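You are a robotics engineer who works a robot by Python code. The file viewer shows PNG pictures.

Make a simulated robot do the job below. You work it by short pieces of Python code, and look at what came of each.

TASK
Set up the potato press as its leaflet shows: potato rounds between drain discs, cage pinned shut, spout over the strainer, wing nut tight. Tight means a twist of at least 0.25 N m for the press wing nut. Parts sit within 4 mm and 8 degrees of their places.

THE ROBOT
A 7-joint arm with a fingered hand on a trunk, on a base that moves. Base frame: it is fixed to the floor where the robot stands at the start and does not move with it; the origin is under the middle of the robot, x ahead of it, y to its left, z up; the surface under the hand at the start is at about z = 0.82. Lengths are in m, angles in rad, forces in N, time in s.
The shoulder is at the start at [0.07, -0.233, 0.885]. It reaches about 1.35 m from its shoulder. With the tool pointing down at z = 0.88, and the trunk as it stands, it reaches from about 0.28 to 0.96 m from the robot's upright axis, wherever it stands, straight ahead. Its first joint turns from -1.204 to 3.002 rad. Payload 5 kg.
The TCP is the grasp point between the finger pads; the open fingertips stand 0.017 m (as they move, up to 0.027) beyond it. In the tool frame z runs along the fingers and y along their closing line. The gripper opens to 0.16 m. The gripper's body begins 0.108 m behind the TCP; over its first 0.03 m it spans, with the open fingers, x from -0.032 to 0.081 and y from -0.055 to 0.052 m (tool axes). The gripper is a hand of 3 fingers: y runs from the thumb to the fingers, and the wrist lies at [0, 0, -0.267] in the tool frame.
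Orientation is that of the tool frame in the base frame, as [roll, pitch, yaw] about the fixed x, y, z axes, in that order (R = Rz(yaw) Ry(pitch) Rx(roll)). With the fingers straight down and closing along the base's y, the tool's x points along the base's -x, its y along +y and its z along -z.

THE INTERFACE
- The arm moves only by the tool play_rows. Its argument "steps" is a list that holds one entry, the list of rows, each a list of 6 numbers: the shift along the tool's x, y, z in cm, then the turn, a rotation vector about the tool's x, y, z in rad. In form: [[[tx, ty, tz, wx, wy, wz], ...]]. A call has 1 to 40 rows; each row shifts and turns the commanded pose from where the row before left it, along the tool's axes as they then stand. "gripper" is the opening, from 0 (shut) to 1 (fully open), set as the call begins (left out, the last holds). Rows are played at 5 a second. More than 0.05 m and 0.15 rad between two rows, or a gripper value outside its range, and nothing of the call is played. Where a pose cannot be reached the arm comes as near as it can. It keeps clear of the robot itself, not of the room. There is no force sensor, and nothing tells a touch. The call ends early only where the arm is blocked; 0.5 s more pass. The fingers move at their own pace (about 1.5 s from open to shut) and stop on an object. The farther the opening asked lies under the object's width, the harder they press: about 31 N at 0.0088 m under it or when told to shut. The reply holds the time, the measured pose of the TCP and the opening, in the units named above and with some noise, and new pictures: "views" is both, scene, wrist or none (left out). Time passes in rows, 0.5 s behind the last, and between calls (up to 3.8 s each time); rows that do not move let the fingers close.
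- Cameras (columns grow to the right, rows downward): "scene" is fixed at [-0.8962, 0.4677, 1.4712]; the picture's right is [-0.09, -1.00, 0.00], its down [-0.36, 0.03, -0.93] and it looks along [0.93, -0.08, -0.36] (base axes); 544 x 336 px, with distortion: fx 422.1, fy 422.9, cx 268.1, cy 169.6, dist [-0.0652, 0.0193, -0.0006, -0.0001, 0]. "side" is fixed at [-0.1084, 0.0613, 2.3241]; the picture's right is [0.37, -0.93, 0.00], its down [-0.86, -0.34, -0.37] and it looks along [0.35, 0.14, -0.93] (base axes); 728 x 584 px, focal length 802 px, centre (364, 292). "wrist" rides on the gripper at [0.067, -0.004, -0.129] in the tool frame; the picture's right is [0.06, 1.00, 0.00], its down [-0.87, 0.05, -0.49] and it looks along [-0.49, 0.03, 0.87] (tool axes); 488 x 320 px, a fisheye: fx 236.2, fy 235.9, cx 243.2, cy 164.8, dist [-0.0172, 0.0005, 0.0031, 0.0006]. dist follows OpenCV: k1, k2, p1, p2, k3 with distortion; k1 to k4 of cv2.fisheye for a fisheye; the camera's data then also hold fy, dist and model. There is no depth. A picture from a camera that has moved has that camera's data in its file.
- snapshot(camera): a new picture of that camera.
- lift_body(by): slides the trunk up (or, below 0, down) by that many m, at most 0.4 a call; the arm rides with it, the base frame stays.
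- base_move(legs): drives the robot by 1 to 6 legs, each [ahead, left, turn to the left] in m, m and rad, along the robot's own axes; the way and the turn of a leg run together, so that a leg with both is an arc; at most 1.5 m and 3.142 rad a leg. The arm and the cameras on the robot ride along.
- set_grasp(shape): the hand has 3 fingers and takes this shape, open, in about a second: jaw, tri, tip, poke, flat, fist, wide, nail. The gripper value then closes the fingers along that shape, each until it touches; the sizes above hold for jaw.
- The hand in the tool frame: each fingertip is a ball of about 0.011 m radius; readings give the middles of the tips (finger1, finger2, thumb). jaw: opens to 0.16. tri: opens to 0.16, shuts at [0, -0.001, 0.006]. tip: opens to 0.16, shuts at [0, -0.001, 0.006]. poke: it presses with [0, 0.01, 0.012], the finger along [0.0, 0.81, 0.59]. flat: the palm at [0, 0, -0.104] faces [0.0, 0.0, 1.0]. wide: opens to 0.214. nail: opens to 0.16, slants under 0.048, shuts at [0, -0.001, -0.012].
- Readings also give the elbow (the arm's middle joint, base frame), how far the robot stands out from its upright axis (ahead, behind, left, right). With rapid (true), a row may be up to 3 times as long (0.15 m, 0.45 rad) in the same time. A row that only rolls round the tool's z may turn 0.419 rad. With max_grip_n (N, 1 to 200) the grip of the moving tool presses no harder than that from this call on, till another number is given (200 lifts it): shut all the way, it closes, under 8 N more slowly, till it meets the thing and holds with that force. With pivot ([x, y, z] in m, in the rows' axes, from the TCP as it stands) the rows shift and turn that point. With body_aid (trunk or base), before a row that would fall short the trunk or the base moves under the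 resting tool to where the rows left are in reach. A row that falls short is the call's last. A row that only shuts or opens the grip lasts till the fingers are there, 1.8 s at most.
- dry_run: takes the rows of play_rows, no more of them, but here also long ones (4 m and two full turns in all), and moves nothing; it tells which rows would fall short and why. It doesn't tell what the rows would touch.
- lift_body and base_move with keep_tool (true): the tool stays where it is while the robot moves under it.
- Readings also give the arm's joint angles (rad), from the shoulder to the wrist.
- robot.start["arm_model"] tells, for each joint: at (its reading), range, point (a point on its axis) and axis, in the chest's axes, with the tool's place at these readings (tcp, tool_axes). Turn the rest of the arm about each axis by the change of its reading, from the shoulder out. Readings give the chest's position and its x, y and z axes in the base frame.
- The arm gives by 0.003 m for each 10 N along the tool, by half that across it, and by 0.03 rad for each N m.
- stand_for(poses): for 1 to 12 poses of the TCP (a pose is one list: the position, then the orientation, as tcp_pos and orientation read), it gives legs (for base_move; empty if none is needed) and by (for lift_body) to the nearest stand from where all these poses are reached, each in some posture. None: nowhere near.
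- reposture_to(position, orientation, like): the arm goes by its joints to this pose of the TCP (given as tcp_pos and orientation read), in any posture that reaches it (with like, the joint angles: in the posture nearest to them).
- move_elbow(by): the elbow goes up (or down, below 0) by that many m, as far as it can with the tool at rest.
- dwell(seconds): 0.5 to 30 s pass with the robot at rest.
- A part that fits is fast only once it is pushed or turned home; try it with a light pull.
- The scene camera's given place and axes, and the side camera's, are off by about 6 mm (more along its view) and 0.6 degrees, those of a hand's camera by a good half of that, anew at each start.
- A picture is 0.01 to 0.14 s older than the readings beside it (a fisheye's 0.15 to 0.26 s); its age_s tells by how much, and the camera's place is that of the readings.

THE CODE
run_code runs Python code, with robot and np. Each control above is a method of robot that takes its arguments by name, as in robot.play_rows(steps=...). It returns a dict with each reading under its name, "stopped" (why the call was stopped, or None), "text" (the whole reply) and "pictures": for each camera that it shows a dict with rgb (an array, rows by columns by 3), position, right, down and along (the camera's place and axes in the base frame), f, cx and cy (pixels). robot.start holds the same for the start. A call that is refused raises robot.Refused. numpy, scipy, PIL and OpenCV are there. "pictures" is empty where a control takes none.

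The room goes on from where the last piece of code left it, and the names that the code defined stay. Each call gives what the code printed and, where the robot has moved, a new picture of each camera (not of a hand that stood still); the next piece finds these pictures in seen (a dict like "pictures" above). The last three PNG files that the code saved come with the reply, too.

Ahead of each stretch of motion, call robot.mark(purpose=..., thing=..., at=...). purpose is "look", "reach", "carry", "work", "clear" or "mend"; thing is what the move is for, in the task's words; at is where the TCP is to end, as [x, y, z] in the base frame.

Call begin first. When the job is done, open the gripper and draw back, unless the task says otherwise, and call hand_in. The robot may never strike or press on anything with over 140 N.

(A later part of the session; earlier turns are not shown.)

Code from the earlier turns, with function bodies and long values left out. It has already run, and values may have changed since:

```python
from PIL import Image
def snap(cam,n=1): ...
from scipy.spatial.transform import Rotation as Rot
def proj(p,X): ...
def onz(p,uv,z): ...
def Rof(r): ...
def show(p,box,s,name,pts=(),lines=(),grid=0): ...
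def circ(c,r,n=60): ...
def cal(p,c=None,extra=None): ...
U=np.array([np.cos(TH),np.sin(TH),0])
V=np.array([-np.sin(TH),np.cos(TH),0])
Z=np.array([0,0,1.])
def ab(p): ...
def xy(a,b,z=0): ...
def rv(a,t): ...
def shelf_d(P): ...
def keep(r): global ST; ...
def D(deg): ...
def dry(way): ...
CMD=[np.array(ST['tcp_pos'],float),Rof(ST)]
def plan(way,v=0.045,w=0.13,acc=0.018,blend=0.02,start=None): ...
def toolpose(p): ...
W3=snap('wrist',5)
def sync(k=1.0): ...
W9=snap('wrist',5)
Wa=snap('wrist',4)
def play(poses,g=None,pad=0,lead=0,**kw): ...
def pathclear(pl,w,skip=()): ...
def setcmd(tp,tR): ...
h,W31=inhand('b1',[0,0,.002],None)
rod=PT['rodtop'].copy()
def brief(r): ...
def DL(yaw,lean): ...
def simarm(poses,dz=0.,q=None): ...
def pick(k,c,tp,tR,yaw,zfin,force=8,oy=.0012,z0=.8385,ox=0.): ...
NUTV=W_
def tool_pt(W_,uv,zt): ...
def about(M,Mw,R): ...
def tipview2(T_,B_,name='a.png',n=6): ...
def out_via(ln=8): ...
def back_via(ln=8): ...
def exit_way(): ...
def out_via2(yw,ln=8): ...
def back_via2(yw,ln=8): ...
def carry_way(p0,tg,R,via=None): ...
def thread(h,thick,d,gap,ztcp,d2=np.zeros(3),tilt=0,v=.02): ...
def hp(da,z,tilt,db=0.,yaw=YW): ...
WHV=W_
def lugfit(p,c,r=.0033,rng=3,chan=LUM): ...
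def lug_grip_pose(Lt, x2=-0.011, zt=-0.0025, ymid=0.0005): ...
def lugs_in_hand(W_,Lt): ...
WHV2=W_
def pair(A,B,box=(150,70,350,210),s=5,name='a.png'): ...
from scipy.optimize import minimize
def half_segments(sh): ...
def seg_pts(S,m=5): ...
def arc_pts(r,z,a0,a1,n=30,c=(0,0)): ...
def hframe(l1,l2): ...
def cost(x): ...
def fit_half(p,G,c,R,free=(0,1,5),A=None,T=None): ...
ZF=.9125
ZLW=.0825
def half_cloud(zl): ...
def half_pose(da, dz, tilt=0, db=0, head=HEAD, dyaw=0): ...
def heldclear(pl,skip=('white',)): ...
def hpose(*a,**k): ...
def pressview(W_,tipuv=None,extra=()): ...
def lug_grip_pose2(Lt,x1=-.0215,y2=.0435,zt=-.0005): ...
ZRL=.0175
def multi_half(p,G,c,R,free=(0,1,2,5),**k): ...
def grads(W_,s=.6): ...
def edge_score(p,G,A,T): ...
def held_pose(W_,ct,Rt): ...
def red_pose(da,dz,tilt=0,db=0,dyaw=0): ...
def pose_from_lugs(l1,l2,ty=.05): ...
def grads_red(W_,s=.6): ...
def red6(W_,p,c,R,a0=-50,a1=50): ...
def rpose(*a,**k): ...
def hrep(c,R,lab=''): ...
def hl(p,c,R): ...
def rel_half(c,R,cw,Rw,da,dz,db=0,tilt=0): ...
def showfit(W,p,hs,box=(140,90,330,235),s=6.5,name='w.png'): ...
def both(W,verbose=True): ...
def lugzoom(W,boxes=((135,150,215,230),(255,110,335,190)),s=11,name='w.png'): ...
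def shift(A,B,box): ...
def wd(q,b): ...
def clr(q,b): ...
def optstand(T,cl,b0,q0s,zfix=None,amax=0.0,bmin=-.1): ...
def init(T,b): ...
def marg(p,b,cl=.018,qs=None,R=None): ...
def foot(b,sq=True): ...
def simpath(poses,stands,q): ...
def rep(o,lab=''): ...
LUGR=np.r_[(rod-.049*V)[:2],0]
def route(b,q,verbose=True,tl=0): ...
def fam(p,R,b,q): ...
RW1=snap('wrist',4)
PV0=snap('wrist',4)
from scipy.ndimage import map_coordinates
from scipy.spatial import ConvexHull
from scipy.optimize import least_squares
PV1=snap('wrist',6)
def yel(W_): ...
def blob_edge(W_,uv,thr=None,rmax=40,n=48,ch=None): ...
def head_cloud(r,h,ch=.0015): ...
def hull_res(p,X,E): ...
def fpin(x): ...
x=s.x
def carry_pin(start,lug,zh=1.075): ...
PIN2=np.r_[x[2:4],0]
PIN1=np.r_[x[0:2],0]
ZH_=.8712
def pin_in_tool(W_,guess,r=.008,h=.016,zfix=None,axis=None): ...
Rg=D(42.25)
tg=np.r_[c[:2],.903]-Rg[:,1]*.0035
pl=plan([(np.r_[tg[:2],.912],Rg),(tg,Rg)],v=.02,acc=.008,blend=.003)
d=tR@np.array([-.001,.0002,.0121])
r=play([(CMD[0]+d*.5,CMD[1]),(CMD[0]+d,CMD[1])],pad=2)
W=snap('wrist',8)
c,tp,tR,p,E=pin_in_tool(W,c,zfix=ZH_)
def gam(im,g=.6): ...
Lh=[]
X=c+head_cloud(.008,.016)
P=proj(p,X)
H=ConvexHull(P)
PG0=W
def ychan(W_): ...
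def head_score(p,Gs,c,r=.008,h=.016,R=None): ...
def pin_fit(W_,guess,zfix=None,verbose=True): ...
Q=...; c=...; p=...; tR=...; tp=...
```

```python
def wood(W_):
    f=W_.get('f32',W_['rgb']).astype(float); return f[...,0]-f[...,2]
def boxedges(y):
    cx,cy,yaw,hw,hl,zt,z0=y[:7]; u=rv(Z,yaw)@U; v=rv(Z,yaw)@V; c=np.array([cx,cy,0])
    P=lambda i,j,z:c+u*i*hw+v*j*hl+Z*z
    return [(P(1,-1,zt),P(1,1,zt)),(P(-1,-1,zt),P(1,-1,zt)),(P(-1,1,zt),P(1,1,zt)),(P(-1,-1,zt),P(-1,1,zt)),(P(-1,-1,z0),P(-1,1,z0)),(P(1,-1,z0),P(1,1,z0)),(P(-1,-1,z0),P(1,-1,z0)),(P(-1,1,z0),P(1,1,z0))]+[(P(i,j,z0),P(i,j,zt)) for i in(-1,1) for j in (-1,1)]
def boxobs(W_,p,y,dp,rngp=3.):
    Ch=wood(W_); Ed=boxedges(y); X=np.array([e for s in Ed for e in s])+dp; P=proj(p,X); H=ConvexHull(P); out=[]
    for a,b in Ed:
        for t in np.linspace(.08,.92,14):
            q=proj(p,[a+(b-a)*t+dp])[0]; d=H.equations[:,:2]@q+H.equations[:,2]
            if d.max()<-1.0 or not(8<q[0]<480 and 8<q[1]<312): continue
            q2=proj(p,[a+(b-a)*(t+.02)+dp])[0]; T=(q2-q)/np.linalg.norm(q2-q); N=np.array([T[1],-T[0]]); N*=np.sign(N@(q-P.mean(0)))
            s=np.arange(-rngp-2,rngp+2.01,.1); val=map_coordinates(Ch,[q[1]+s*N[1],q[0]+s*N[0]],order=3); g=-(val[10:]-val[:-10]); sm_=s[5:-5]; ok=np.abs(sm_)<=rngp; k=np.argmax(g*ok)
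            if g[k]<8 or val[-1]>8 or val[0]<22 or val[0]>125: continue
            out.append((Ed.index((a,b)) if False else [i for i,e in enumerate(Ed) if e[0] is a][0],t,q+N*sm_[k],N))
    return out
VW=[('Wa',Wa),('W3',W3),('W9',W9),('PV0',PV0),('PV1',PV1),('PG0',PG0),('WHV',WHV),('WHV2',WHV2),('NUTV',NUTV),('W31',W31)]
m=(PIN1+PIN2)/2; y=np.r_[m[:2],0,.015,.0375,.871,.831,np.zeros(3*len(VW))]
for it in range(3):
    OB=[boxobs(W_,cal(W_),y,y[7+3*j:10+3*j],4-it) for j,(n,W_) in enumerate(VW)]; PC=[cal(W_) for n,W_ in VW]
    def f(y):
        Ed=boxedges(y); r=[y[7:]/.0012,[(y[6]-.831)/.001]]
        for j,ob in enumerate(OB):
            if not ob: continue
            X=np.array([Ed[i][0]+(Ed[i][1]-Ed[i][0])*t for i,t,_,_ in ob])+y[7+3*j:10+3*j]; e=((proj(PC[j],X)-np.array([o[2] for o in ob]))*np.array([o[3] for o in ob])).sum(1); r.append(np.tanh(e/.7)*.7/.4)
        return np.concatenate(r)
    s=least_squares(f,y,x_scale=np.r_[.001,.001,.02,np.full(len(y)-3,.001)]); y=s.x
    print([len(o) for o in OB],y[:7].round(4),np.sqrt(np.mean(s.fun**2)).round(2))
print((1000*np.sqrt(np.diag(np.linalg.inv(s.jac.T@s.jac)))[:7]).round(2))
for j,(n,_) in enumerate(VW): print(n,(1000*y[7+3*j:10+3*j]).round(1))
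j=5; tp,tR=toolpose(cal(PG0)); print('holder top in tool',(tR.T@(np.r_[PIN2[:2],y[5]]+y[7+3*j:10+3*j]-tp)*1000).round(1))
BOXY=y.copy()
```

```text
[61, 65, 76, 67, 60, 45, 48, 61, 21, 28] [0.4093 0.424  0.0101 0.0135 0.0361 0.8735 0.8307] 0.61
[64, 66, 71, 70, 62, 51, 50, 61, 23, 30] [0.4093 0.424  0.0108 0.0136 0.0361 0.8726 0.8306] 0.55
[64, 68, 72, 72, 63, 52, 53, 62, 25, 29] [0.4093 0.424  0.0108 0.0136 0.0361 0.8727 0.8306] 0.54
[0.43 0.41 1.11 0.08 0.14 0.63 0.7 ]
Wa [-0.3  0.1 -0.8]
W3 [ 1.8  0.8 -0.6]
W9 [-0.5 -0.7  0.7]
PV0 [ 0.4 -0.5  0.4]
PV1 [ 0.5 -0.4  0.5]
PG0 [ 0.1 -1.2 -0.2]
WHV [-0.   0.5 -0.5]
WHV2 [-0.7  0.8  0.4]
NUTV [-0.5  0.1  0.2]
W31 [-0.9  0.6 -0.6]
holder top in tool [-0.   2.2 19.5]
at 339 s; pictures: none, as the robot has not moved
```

```python
ZH_=.8727; PIN2=np.r_[BOXY[:2],0]-.0225*(rv(Z,BOXY[2])@V); PIN1=np.r_[BOXY[:2],0]+.0225*(rv(Z,BOXY[2])@V)
d=tR@np.array([.0021,-.0005,.0003])
r=play([(CMD[0]+d,CMD[1])],pad=1)
W=snap('wrist',8); c,tp,tR,p,Q=pin_fit(W,PIN2+[0,0,ZH_],zfix=toolpose(cal(W))[0][2]-.0192)
hin=tR.T@(c-tp); PG1=W
if abs(hin[0])<.0011:
    r=play([],g=0,pad=3,max_grip_n=5); print(ST['fingertips'])
    W=snap('wrist',8)
gam(show(W,(180,100,340,220),7,None)).save('w.png')
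```

```text
t 339.4 tcp [0.4272, 0.4037, 0.8924] ab [0.5877 0.0116] yaw 42.09 lean [-0.0029  0.0076] w 0.0254 stopped None q [2.424, -0.166, -1.862, 1.798, -0.899, 0.707, 1.662] shelf 0.099 chest tilt [0.0033, 0.0006]
   rows 2 err mm (a,b,z) [-0.9  0.5  1.8] rot mrad [ 7.6 -3.  -2.8]
head base [0.4238 0.4065 0.874 ] ab [0.587  0.0159] in tool [ 1.2  4.4 19.2] score 0.113
at 339 s; pictures: scene, wrist, side, w.png
```

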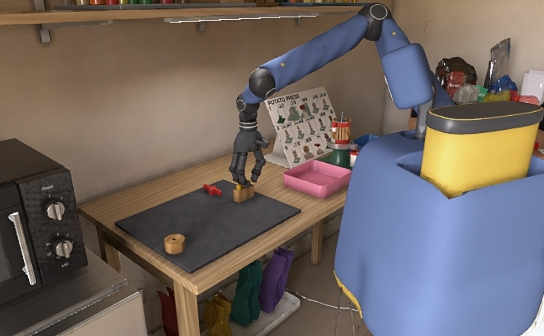

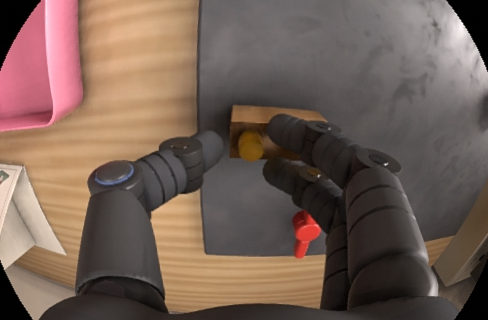

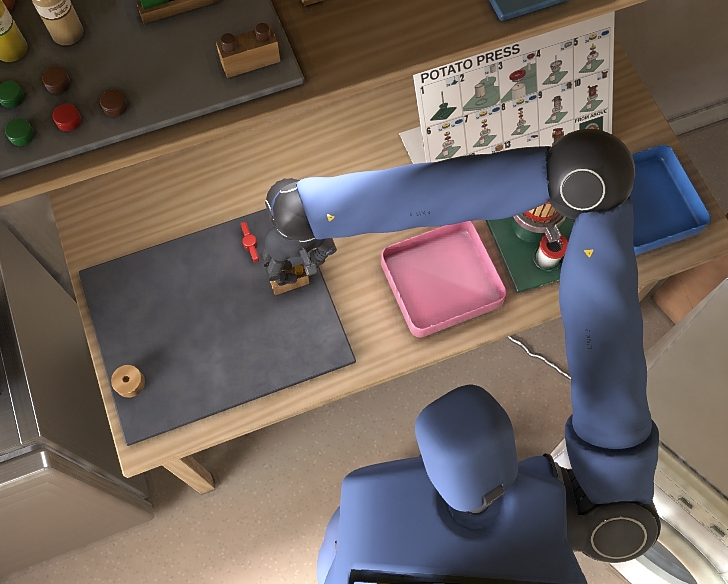

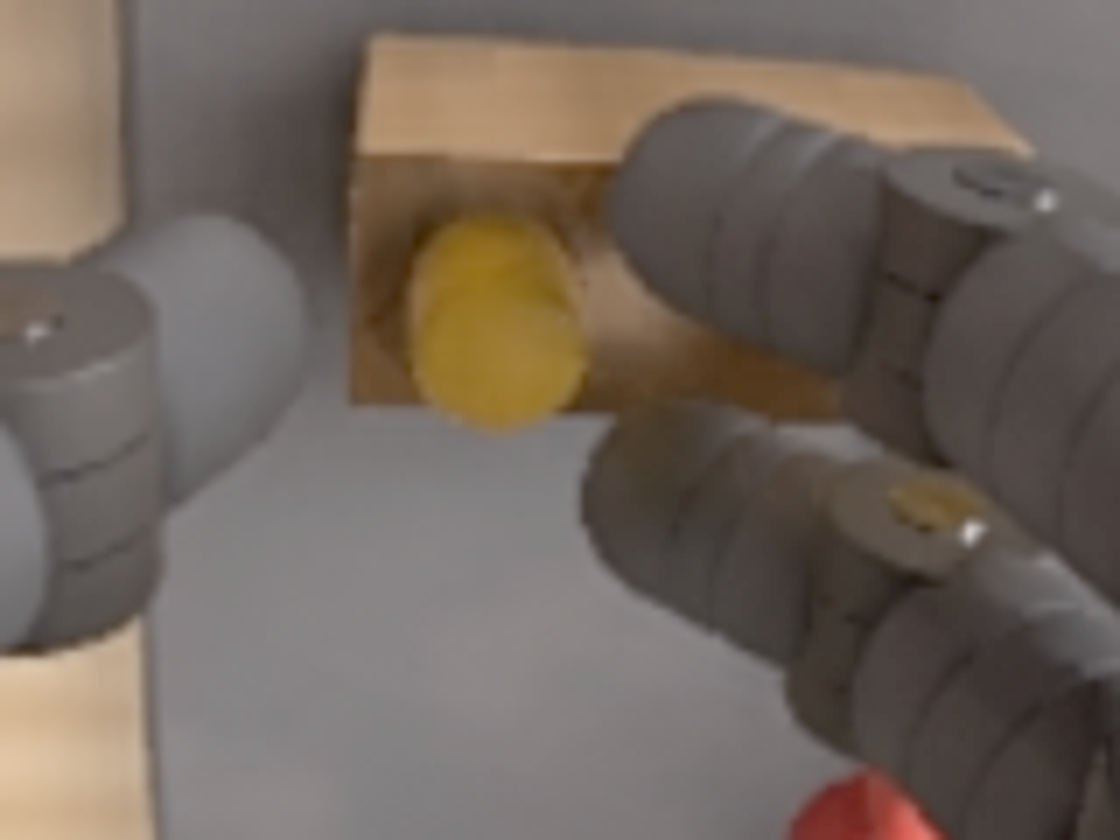

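```python
r=play([(CMD[0]+Z*.0013,CMD[1])],pad=1)
W=snap('wrist',8); c,tp,tR,p,Q=pin_fit(W,PIN2+[0,0,ZH_],zfix=toolpose(cal(W))[0][2]-.0192)
hin=tR.T@(c-tp); PG1=W; print(ST['fingertips'])
if abs(hin[0])<.0011:
    r=play([],g=0,pad=3,max_grip_n=5); print(ST['fingertips'])
    W=snap('wrist',8)
I=Image.new('RGB',(1600,600)); I.paste(gam(show(PG1,(180,100,340,220),5,None,lines=[Q])),(0,0)); I.paste(gam(show(W,(180,100,340,220),5,None,lines=[Q])),(800,0)); I.save('w.png')
```

```text
t 340.1 tcp [0.4277, 0.4043, 0.8929] ab [0.5884 0.0117] yaw 42.2 lean [0.0005 0.0053] w 0.0265 stopped None q [2.431, -0.168, -1.869, 1.799, -0.888, 0.712, 1.663] shelf 0.098 chest tilt [0.0032, 0.0007]
   rows 2 err mm (a,b,z) [-0.1  0.6  1. ] rot mrad [ 3.6 -4.  -0.8]
head base [0.4239 0.4069 0.8737] ab [0.5873 0.0162] in tool [ 1.2  4.7 19.2] score 0.108
[[0.0153, 0.0241, 0.0063], [-0.0152, 0.0241, 0.0057], [-0.0004, -0.0249, 0.0049]]
at 340 s; pictures: scene, wrist, side, w.png
```

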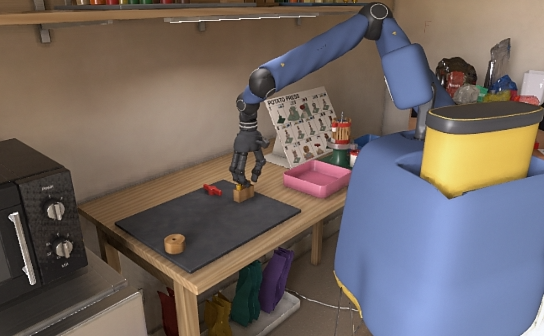

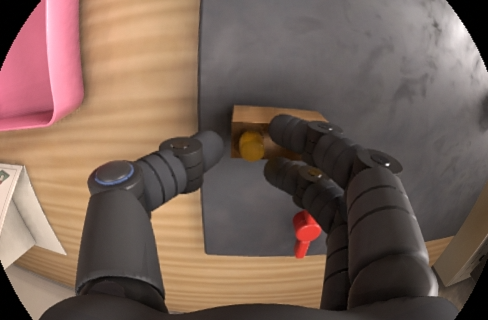

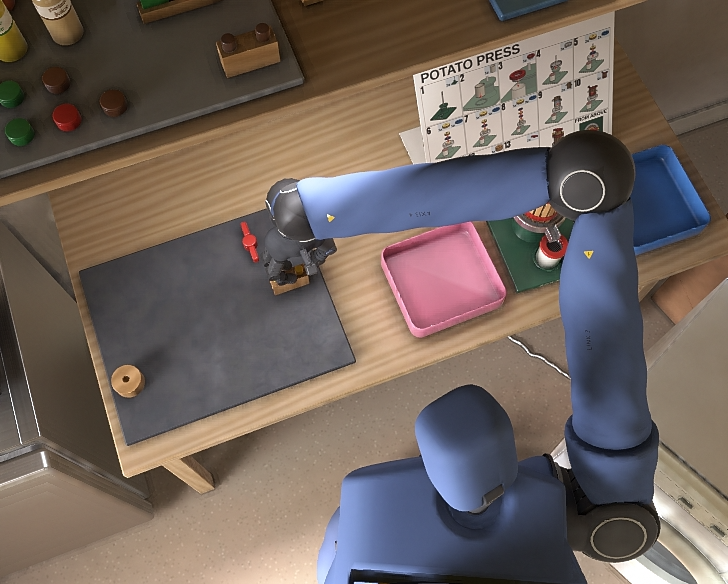

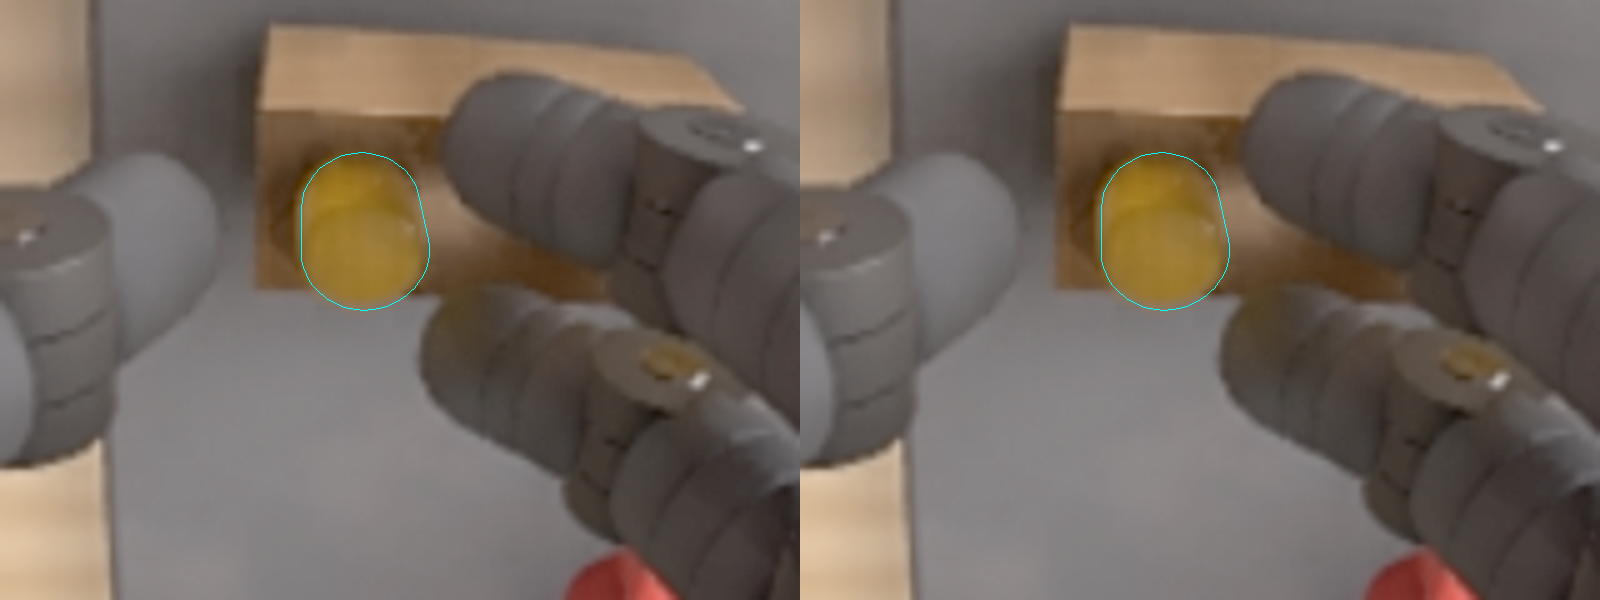

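```python
r=play([(CMD[0]+tR@np.array([.0012,.0007,-.0004]),CMD[1])],pad=1)
W=snap('wrist',8); c,tp,tR,p,Q=pin_fit(W,PIN2+[0,0,ZH_],zfix=toolpose(cal(W))[0][2]-.0194)
hin=tR.T@(c-tp); PG1=W; print(ST['fingertips'])
if abs(hin[0])<.0014:
    r=play([],g=0,pad=3,max_grip_n=5); print(ST['fingertips'])
    W=snap('wrist',8)
I=Image.new('RGB',(1600,600)); I.paste(gam(show(PG1,(180,100,340,220),5,None,lines=[Q])),(0,0)); I.paste(gam(show(W,(180,100,340,220),5,None,lines=[Q])),(800,0)); I.save('w.png')
```

```text
t 340.6 tcp [0.4258, 0.4042, 0.8926] ab [0.587  0.0129] yaw 42.2 lean [0.0005 0.0039] w 0.0264 stopped None q [2.433, -0.169, -1.868, 1.798, -0.89, 0.716, 1.665] shelf 0.099 chest tilt [0.0034, 0.0008]
   rows 2 err mm (a,b,z) [-0.4  1.1  0.3] rot mrad [ 2.6 -3.  -0.8]
head base [0.4232 0.4072 0.8744] ab [0.5871 0.0168] in tool [ 0.2  4.2 19.4] score 0.108
[[0.0148, 0.0229, 0.0056], [-0.0152, 0.0241, 0.0057], [-0.0004, -0.0249, 0.0049]]
t 342.1 tcp [0.426, 0.4041, 0.8926] ab [0.587  0.0127] yaw 42.26 lean [0.0004 0.0025] w 0.0017 stopped None q [2.433, -0.169, -1.868, 1.798, -0.89, 0.716, 1.665] shelf 0.099 chest tilt [0.0035, 0.0008]
   rows 3 err mm (a,b,z) [-0.3  0.9  0.3] rot mrad [ 1.6 -2.   0.2]
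[[0.0147, 0.0094, 0.0049], [-0.0148, 0.0109, 0.0056], [0.0002, -0.0124, 0.0049]]
at 342 s; pictures: scene, wrist, side, w.png
```

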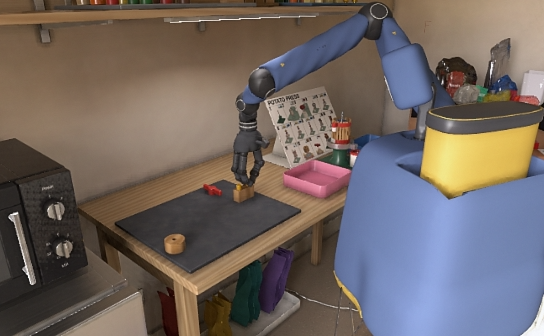

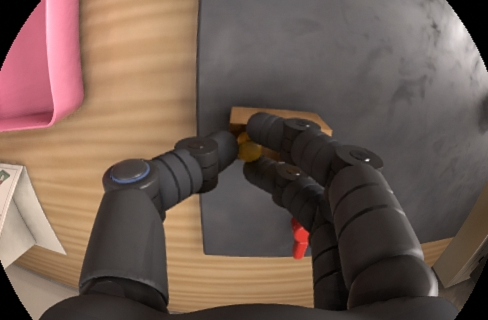

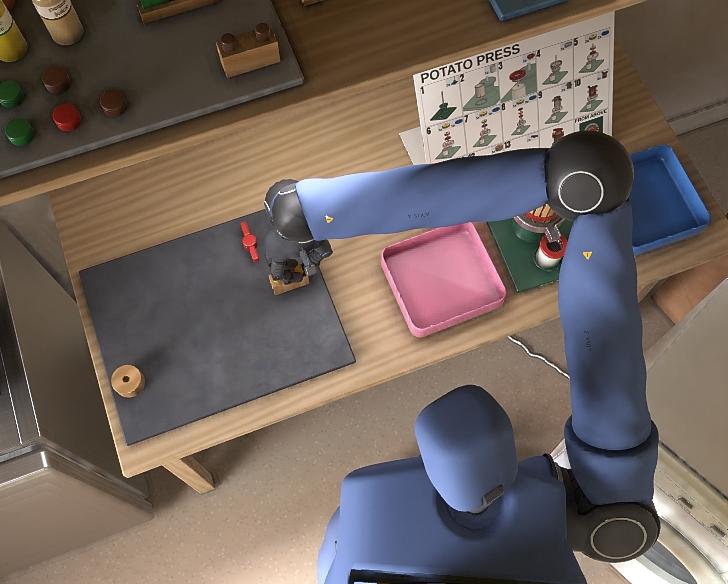

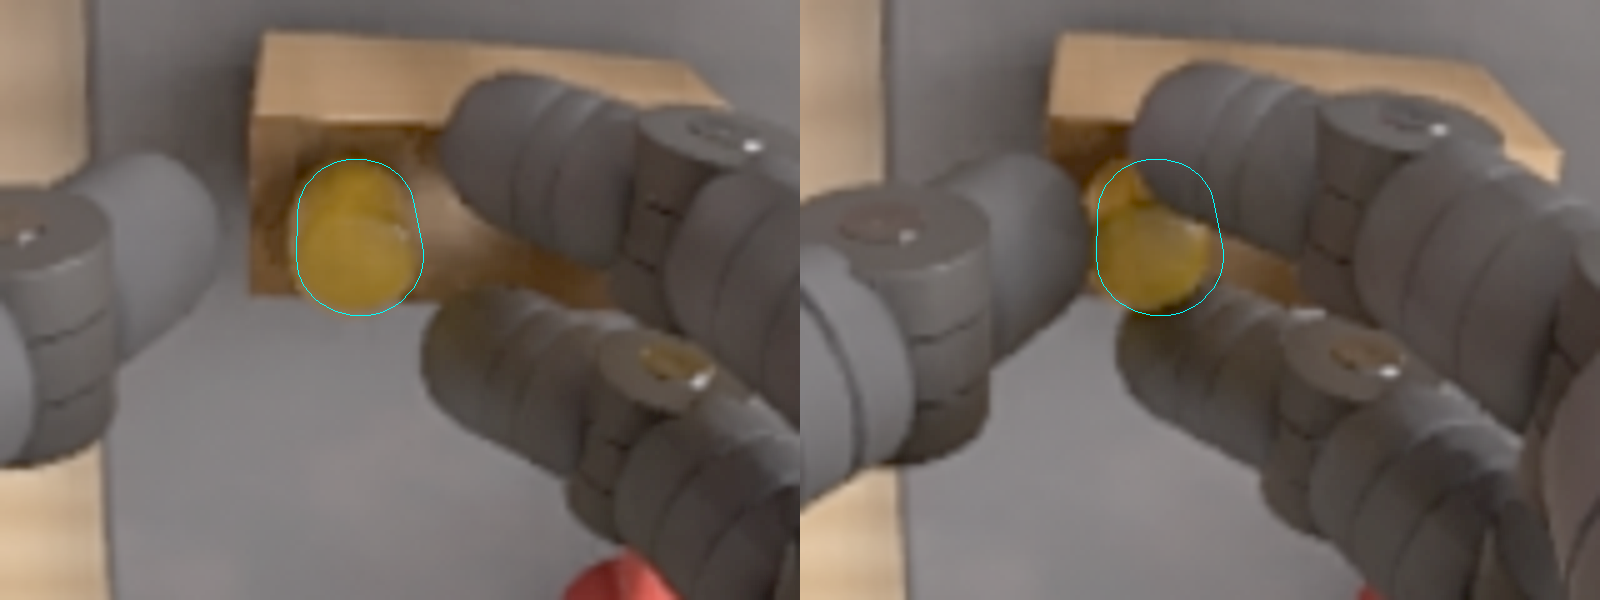

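```python
PG2=W
robot.mark(purpose='carry',thing='cage pin',at=[float(LUGR[0]),float(LUGR[1]),1.036])
r=play([(CMD[0]+Z*z,CMD[1]) for z in (.003,.010)],pad=1); print(ST['fingertips'])
W=snap('wrist',8); C=snap('scene',6)
I=Image.new('RGB',(1800,600)); I.paste(gam(show(PG2,(220,115,280,175),10,None)),(0,0)); I.paste(gam(show(W,(220,115,280,175),10,None)),(600,0)); I.paste(gam(show(C,(225,165,265,205),15,None)),(1200,0)); I.save('w.png')
```

```text
t 343.2 tcp [0.4242, 0.4031, 0.902] ab [0.585  0.0132] yaw 42.26 lean [0.0019 0.0039] w 0.0017 stopped None q [2.443, -0.164, -1.861, 1.796, -0.897, 0.728, 1.66] shelf 0.097 chest tilt [0.0035, 0.0009]
   rows 3 err mm (a,b,z) [-2.3  1.3 -0.3] rot mrad [ 1.6 -4.   0.2]
[[0.0147, 0.0094, 0.0049], [-0.0148, 0.0109, 0.0056], [0.0002, -0.0124, 0.0049]]
at 343 s; pictures: scene, wrist, side, w.png
```

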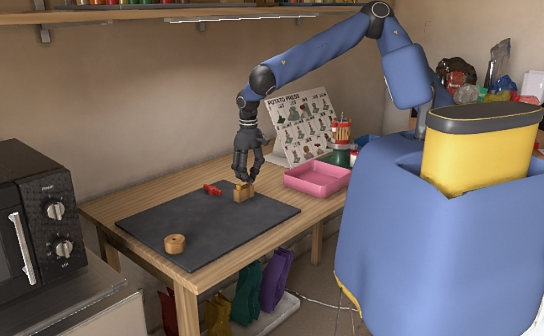

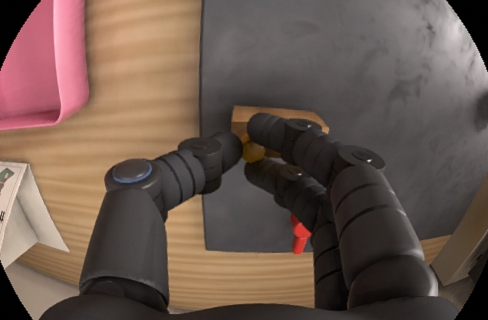

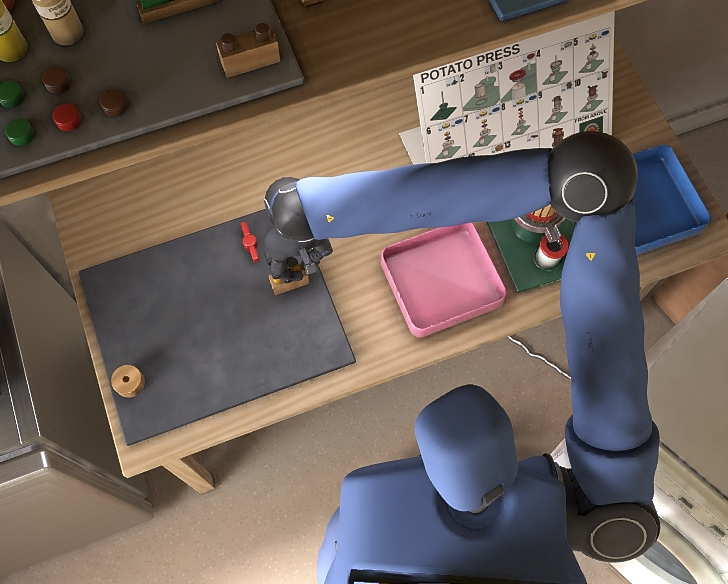

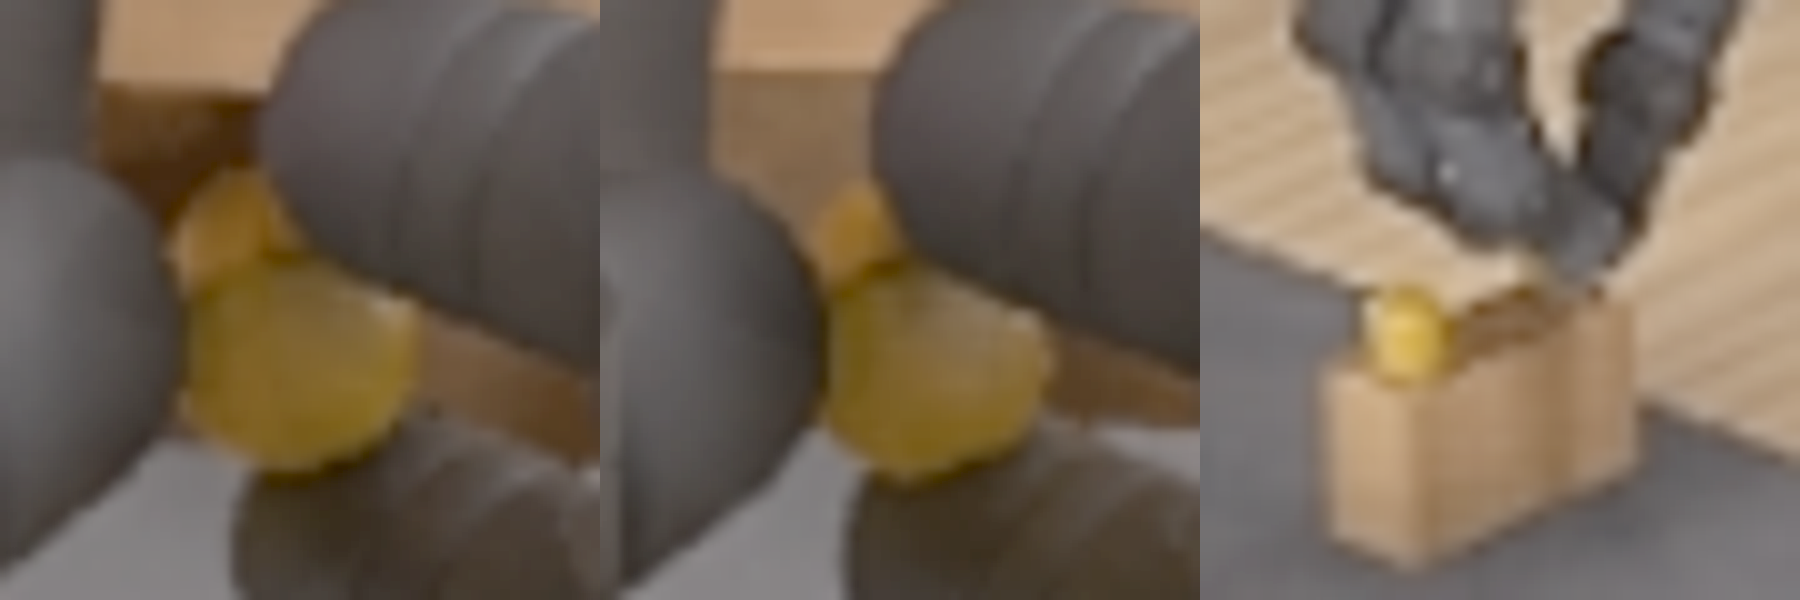

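```python
PG3=W
r=play([(CMD[0]+Z*z,CMD[1]) for z in (.007,.014,.019)],pad=1); print(ST['fingertips'])
W=snap('wrist',8); C=snap('scene',8)
I=Image.new('RGB',(1800,600)); I.paste(gam(show(PG3,(220,115,280,175),10,None)),(0,0)); I.paste(gam(show(W,(220,115,280,175),10,None)),(600,0)); I.paste(gam(show(C,(225,160,265,200),15,None)),(1200,0)); I.save('w.png')
```

```text
t 344.3 tcp [0.426, 0.4036, 0.9198] ab [0.5867 0.0123] yaw 42.15 lean [0.0011 0.0018] w 0.0007 stopped None q [2.459, -0.159, -1.852, 1.778, -0.911, 0.757, 1.644] shelf 0.09 chest tilt [0.0034, 0.0008]
   rows 4 err mm (a,b,z) [-0.6  0.5 -1.5] rot mrad [ 0.6 -2.  -1.8]
[[0.0151, 0.0109, 0.0061], [-0.0162, 0.0112, 0.0066], [0.0002, -0.0124, 0.0049]]
at 344 s; pictures: scene, wrist, side, w.png
```

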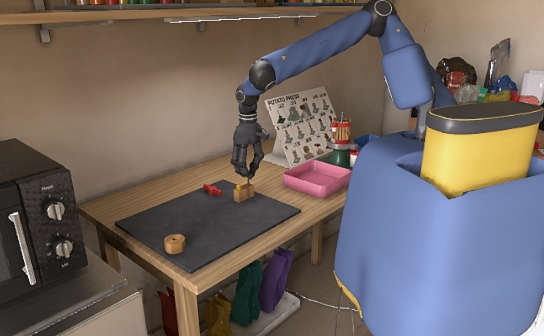

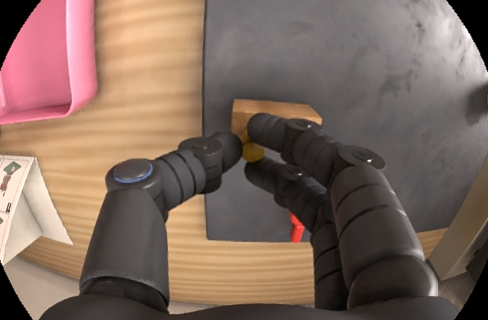

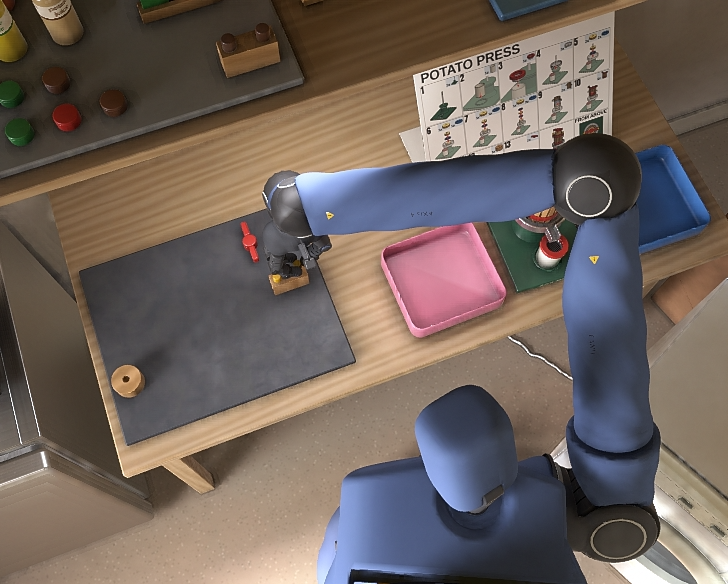

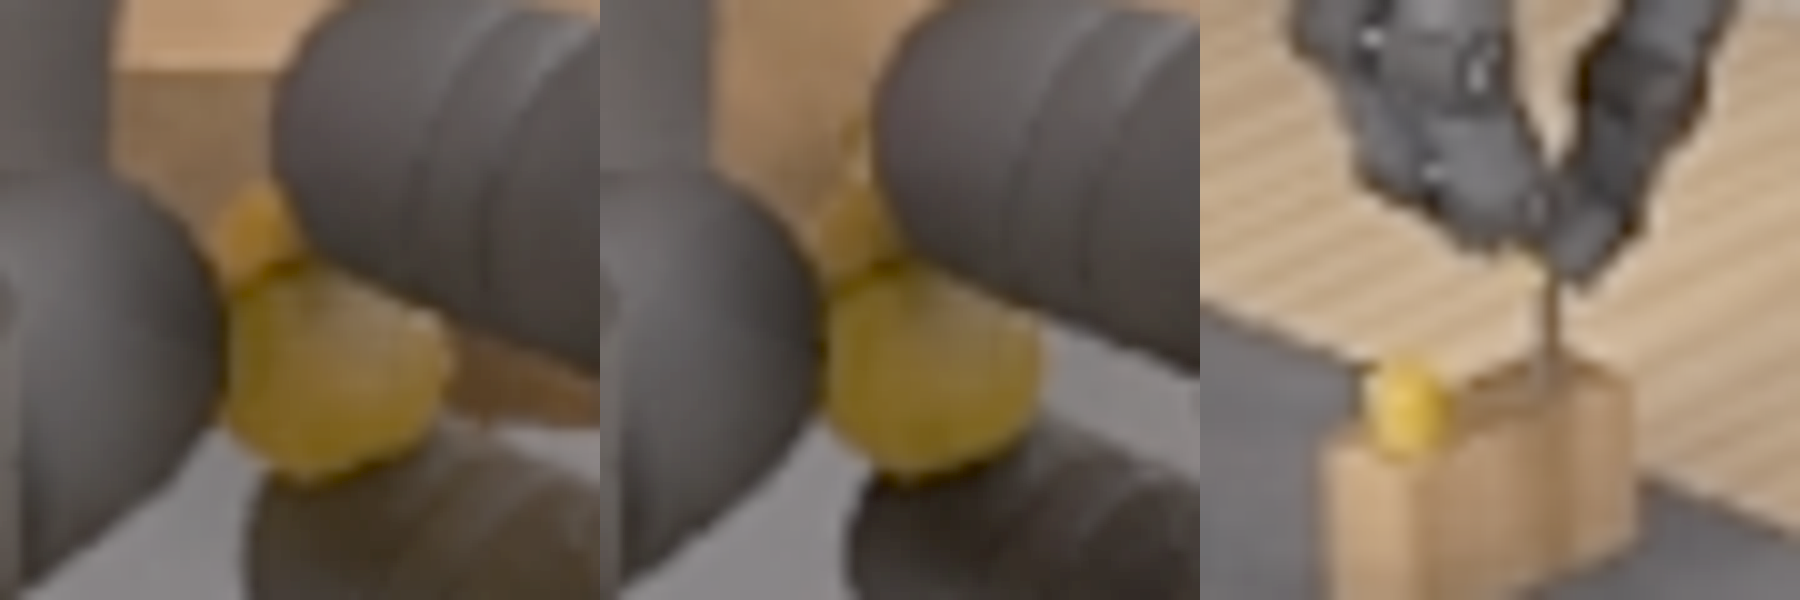

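```python
PG4=W; CG4=C
r=play([(CMD[0]+Z*z,CMD[1]) for z in (.007,.015,.025,.032)],pad=2); print(ST['fingertips'])
W=snap('wrist',10); C=snap('scene',16); S=snap('side',8)
p=cal(W); tp,tR=toolpose(p)
tipg=lambda L:tp+tR@np.array([0,.0049,.0194+L])
pcs=cal(C); pss=cal(S); uv=proj(pcs,tipg(.02))[0].astype(int); us=proj(pss,tipg(.02))[0].astype(int)
I=Image.new('RGB',(1920,640)); I.paste(gam(show(W,(230,110,270,150),16,None,pts=proj(p,[tipg(L) for L in (.02,.03,.04)]))),(0,0)); I.paste(show(C,(uv[0]-16,uv[1]-16,uv[0]+16,uv[1]+16),20,None,pts=proj(pcs,[tipg(L) for L in (0,.02,.03,.04)])),(640,0)); I.paste(show(S,(us[0]-16,us[1]-16,us[0]+16,us[1]+16),20,None,pts=proj(pss,[tipg(L) for L in (0,.02,.03,.04)])),(1280,0)); I.save('w.png')
```

```text
t 345.6 tcp [0.4261, 0.4046, 0.9532] ab [0.5874 0.013 ] yaw 42.26 lean [0.0004 0.0025] w 0.001 stopped None q [2.501, -0.148, -1.845, 1.752, -0.92, 0.815, 1.621] shelf 0.074 chest tilt [0.0033, 0.0007]
   rows 6 err mm (a,b,z) [ 0.1  1.2 -0.1] rot mrad [ 1.6 -2.   0.2]
[[0.0151, 0.0109, 0.0061], [-0.0152, 0.0106, 0.0059], [0.0002, -0.0124, 0.0049]]
at 346 s; pictures: scene, wrist, side, w.png
```

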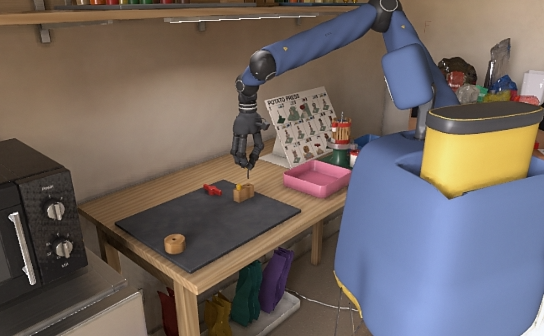

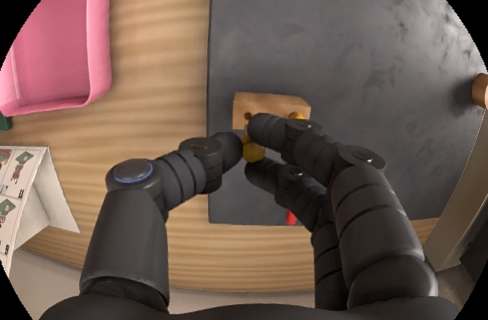

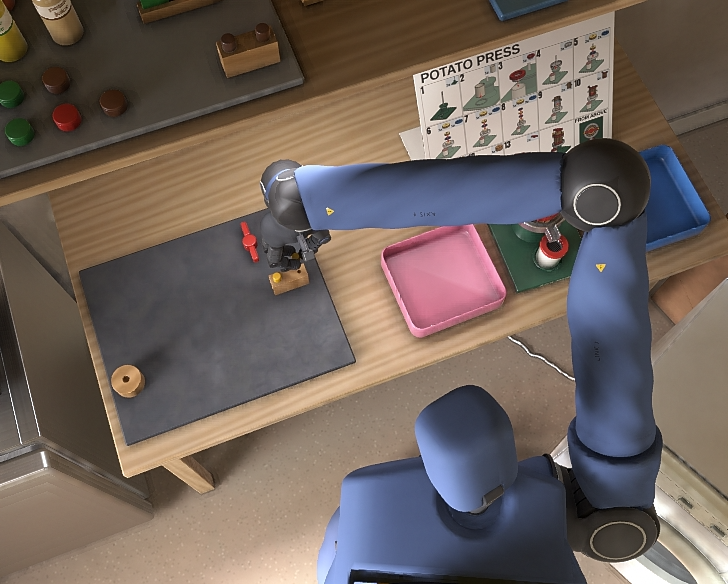

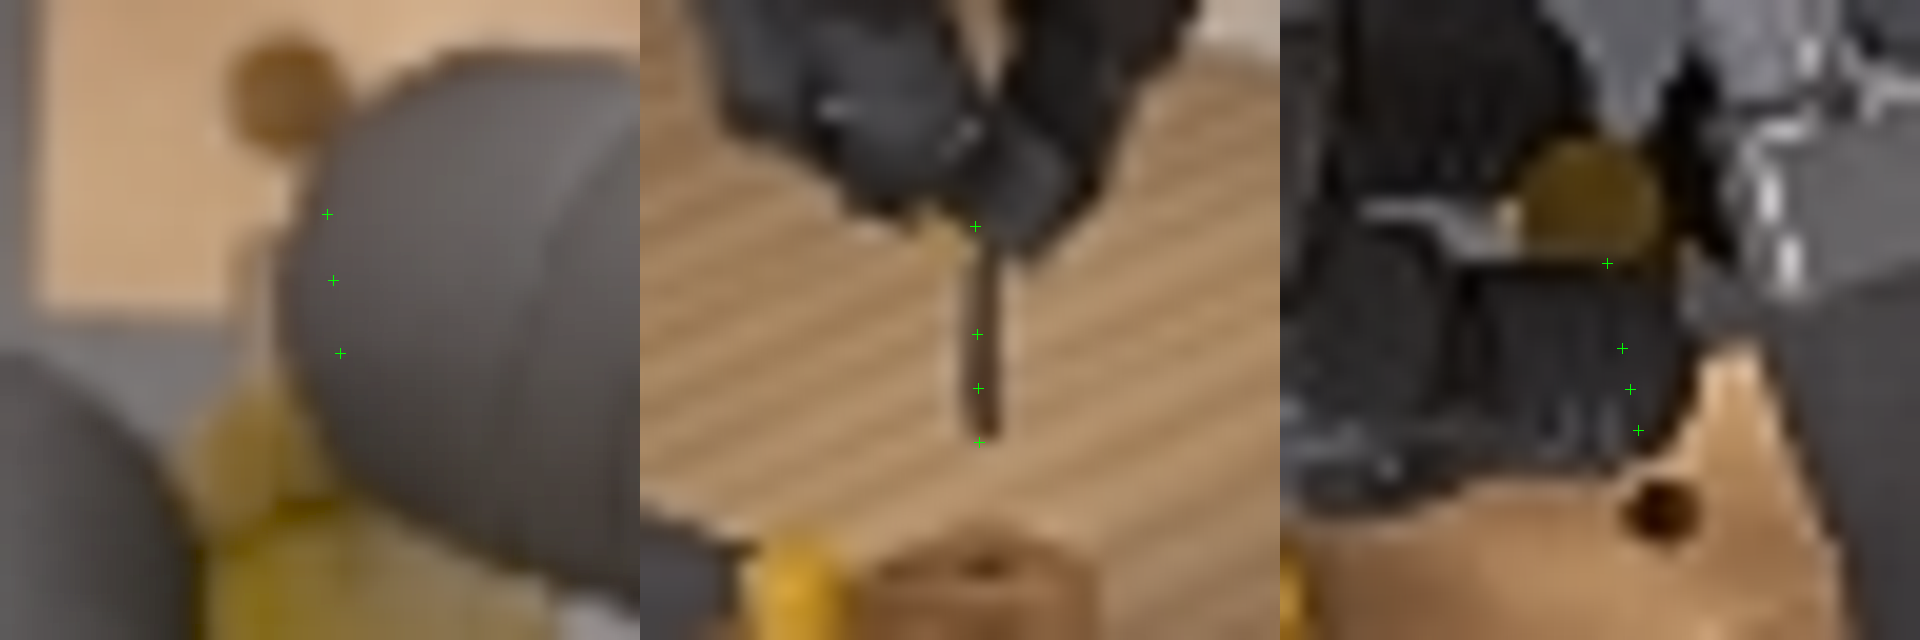

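```python
PG5=W; CG5=C
def lum(W_): return W_['f32']@[.3,.59,.11]
def shaft_cols(C_,rows,u0):
    Lm=lum(C_); out=[]
    for v in rows:
        seg=Lm[v,u0-4:u0+5]; bg=np.linspace(seg[:2].mean(),seg[-2:].mean(),9); d=np.clip(bg-seg,0,None); k=np.argmax(d); w=d.copy(); w[:max(0,k-2)]=0; w[k+3:]=0
        out.append((v,round((w*np.arange(u0-4,u0+5)).sum()/w.sum(),2),round(w.sum(),0)))
    return out
print(uv,proj(pcs,PIN2+[0,0,ZH_]))
print([tuple(map(float,o)) for o in shaft_cols(CG5,range(uv[1]-4,uv[1]+14),uv[0]+1)])
print([tuple(map(float,o)) for o in shaft_cols(CG4,range(177,189),uv[0]+1)])
for L in (0,.02,.04): print(L,proj(pcs,tipg(L)))
# hole in the wrist picture
Lm=lum(W); sub=Lm[110:122,241:251]; np.set_printoptions(linewidth=200,suppress=True)
print(Lm[110:136,240:254].round(0).astype(int))
print((W['f32'][120:136,240:254,0]-W['f32'][120:136,240:254,2]).round(0).astype(int))
```

```text
[247 173] [[247.5974 184.2343]]
[(169.0, 248.93, 201.0), (170.0, 248.24, 152.0), (171.0, 247.66, 104.0), (172.0, 247.68, 128.0), (173.0, 247.55, 132.0), (174.0, 247.57, 119.0), (175.0, 247.67, 158.0), (176.0, 247.53, 151.0), (177.0, 247.62, 126.0), (178.0, 247.86, 139.0), (179.0, 246.48, 20.0), (180.0, 252.0, 2.0), (181.0, 250.23, 8.0), (182.0, 247.91, 33.0), (183.0, 247.88, 144.0), (184.0, 248.2, 82.0), (185.0, 247.87, 67.0), (186.0, 252.0, 7.0)]
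[(177.0, 248.58, 77.0), (178.0, 249.32, 266.0), (179.0, 248.42, 196.0), (180.0, 247.73, 114.0), (181.0, 247.86, 137.0), (182.0, 247.89, 151.0), (183.0, 248.0, 300.0), (184.0, 248.09, 164.0), (185.0, 248.38, 30.0), (186.0, 247.81, 67.0), (187.0, 247.12, 42.0), (188.0, 247.84, 40.0)]
0 [[247.2871 167.8069]]
0.02 [[247.3847 173.2474]]
0.04 [[247.4817 178.6306]]
[[116 116 117 117 119 120 122 124 125 131 135 137 137 138]
 [117 118 118 119 121 117 112 107 108 119 132 137 137 138]
 [118 118 119 120 116 104  87  76  74  90 115 132 136 139]
 [118 118 119 119  96  71  51  47  43  47  70 113 130 138]
 [122 121 120 111  80  54  47  45  42  42  53  87 121 122]
 [125 124 122 110  77  54  50  47  44  42  46  63  92  85]
 [127 125 122 112  80  57  52  48  43  41  42  48  61  53]
 [128 125 123 119  85  58  49  46  41  38  39  42  43  43]
 [126 125 126 131  97  65  48  43  38  36  36  41  43  45]
 [128 127 126 127 116  98  79  60  54  46  38  42  44  46]
 [128 128 126 126 124 117 108  98  74  51  39  43  45  47]
 [128 128 126 126 125 124 126 126  80  47  39  43  45  47]
 [128 127 127 128 126 125 127 127  70  37  39  43  45  47]
 [129 128 129 130 128 125 122 116  65  37  40  44  45  46]
 [128 127 129 130 120 105  91  73  46  36  41  43  44  45]
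 [127 127 127 129 107  88  76  51  38  37  40  42  43  45]
 [127 127 127 128  97  78  76  47  37  37  40  41  42  43]
 [128 129 129 128  96  79  78  40  33  36  38  40  40  42]
 [128 129 129 128  97  80  81  40  32  35  37  38  39  41]
 [100 102 103 102  84  79  82  41  31  34  36  36  38  38]
 [ 76  78  79  79  72  77  81  41  30  32  33  35  36  37]
 [ 70  71  71  70  69  76  81  42  30  31  32  33  34  35]
 [ 70  71  71  70  73  80  83  52  34  29  29  29  30  32]
 [ 71  71  72  71  73  80  81  57  34  25  26  27  29  28]
 [ 71  72  72  73  71  73  75  58  35  23  23  25  26  27]
 [ 72  72  74  73  68  66  68  58  40  26  22  23  24  25]]
[[89 88 88 86 84 81 76 66 51 34 21 14 11 10]
 [89 89 89 88 87 86 81 70 50 30 17 11 10  9]
 [88 88 89 89 88 86 82 69 46 25 14 10  9  9]
 [88 88 89 88 86 82 75 60 39 20 11  9  8  8]
 [88 88 88 86 81 72 62 46 29 15  9  8  8  8]
 [88 88 87 84 75 63 49 34 20 11  8  7  8  7]
 [88 87 87 81 71 58 42 27 15  9  7  7  7  6]
 [84 84 83 78 68 55 40 24 13  8  7  7  6  6]
 [73 73 72 69 61 52 39 24 12  8  7  7  6  6]
 [51 51 51 50 48 46 37 24 12  7  6  6  7  6]
 [26 27 27 29 33 38 35 24 12  7  6  6  6  6]
 [11 11 12 15 23 33 35 26 14  9  7  6  6  6]
 [ 5  5  7 11 22 35 40 32 19 10  7  6  6  6]
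 [ 4  5  8 16 28 43 50 41 25 13  7  5  6  6]
 [ 5  9 16 26 40 54 59 50 32 17  8  6  6  6]
 [ 8 16 28 42 54 64 66 57 39 22 11  6  6  6]]
at 346 s; pictures: none, as the robot has not moved
```

```python
hh=tool_pt(PG5,(247.7,115.5),.0800); print('hole',hh)
for zt,uv_ in ((.0194+.0385,(247.45,126.9)),(.0194+.037,(247.45,126.9)),(.0194+.040,(247.45,126.7))):
    t=tool_pt(PG5,uv_,zt); dd=tR@(np.ravel(t)-np.ravel(hh)); print(np.ravel(t).round(4),'along scene-left mm',round(1000*dd[1],2))
# head top outline in the tool frame
Ych=ychan(PG5); P=[]
for cx,cy in ((0,.004),(0,.0049)):
    P.append(proj(p,circ(tp+tR@np.array([cx,cy,.0194-.0145]),.008)))
gam(show(PG5,(230,110,280,170),15,None,lines=P[:1])).save('w.png')
show(RW1,(255,225,315,275),14,None).rotate(180).save('a.png')
```

```text
hole [-0.      0.0035  0.08  ]
[-0.0032  0.003   0.0579] along scene-left mm 1.69
[-0.0026  0.0029  0.0564] along scene-left mm 1.26
[-0.0035  0.003   0.0594] along scene-left mm 1.98
at 346 s; pictures: w.png, a.png
```

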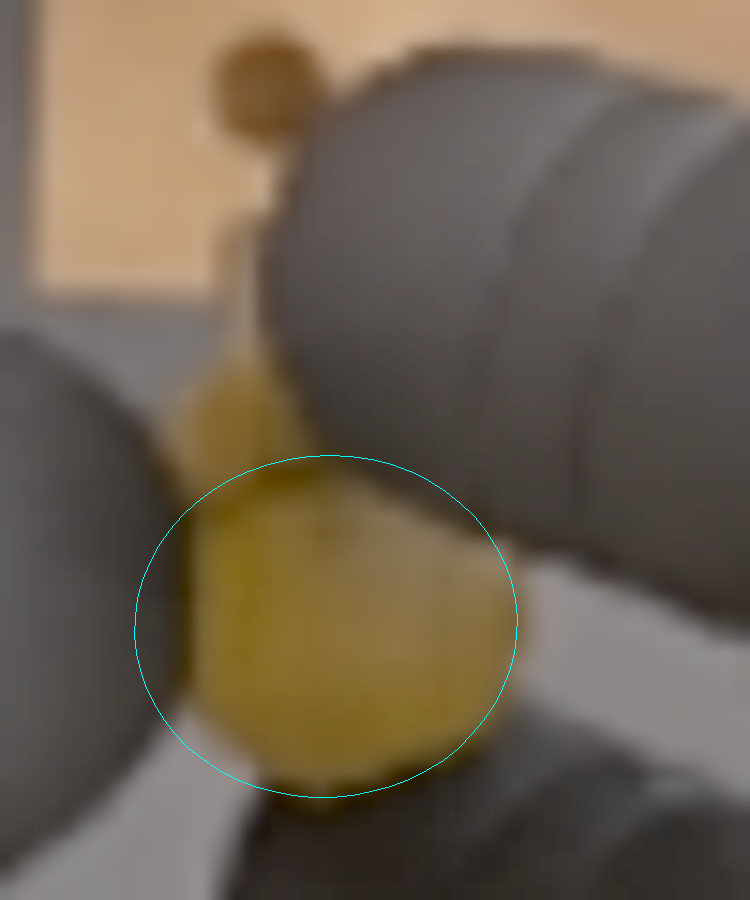

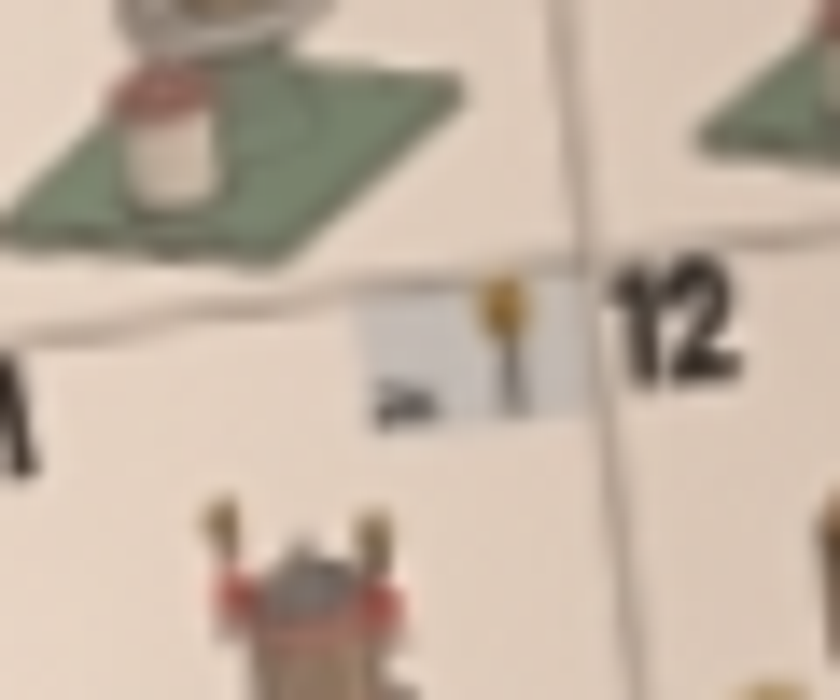

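```python
PTIP=np.array([-.0023,.0028,.060]); PHEAD=np.array([.0002,.0046,.0034])
ZRT=ZF+ZLW+ZRL; print(ZRT)
def pin_pose(tip,res=0.,yaw=42.25):
    n=PTIP-PHEAD; n/=np.linalg.norm(n); ax=np.cross(n,[0,0,1.]); Rc=Rot.from_rotvec(ax).as_matrix()
    R=rv(V,-np.radians(res))@D(yaw)@Rc
    return np.array(tip)-R@PTIP,R
lugL=np.r_[rod[:2],0]+rv(Z,np.radians(40.0))@np.array([0,.049,0])+[0,0,ZRT]; lugR=np.r_[rod[:2],0]-rv(Z,np.radians(40.0))@np.array([0,.049,0])+[0,0,ZRT]
print(ab(lugL),ab(lugR))
pre=pin_pose(lugL+.014*V+.008*Z,res=2.)
sync(.5)
pl=plan([(xy(.53,-.12,.985),D(42)),(xy(.50,-.27,1.06),D(42)),(pre[0]-.012*U+.04*V+.001*Z,pre[1]),pre],blend=.015)
o=simarm(pl); print(np.round([x[0] for x in o],3),o[-1][1].round(2),[round(float(shelf_d(x[2][4])[0]-.069),3) for x in o[-3:]])
print(len(pl),pre[0],pre[1][:,2]); print(dry(pl))
for dz,res in ((.002,1.5),(-.008,1.2),(-.017,.3),(-.033,0)):
    o2=simarm([pin_pose(lugL+dz*Z,res)],q=o[-1][1]); print(dz,res,round(o2[0][0],3),round(float(shelf_d(o2[0][2][4])[0]-.069),3))
```

```text
1.0125
[ 0.5382 -0.4228] [ 0.5343 -0.5207]
[0.074 0.076 0.079 0.082 0.08  0.077 0.062 0.049 0.036 0.023 0.016 0.015] [ 2.73  0.38 -2.26  1.87 -1.1   0.98  0.92] [0.046, 0.032, 0.026]
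12 [0.6751 0.0546 1.0804] [-0.0282  0.0173 -0.9995]
every row is in reach
0.002 1.5 0.019 0.022
-0.008 1.2 0.024 0.024
-0.017 0.3 0.022 0.022
-0.033 0 0.028 0.028
at 346 s; pictures: scene, wrist, side
```

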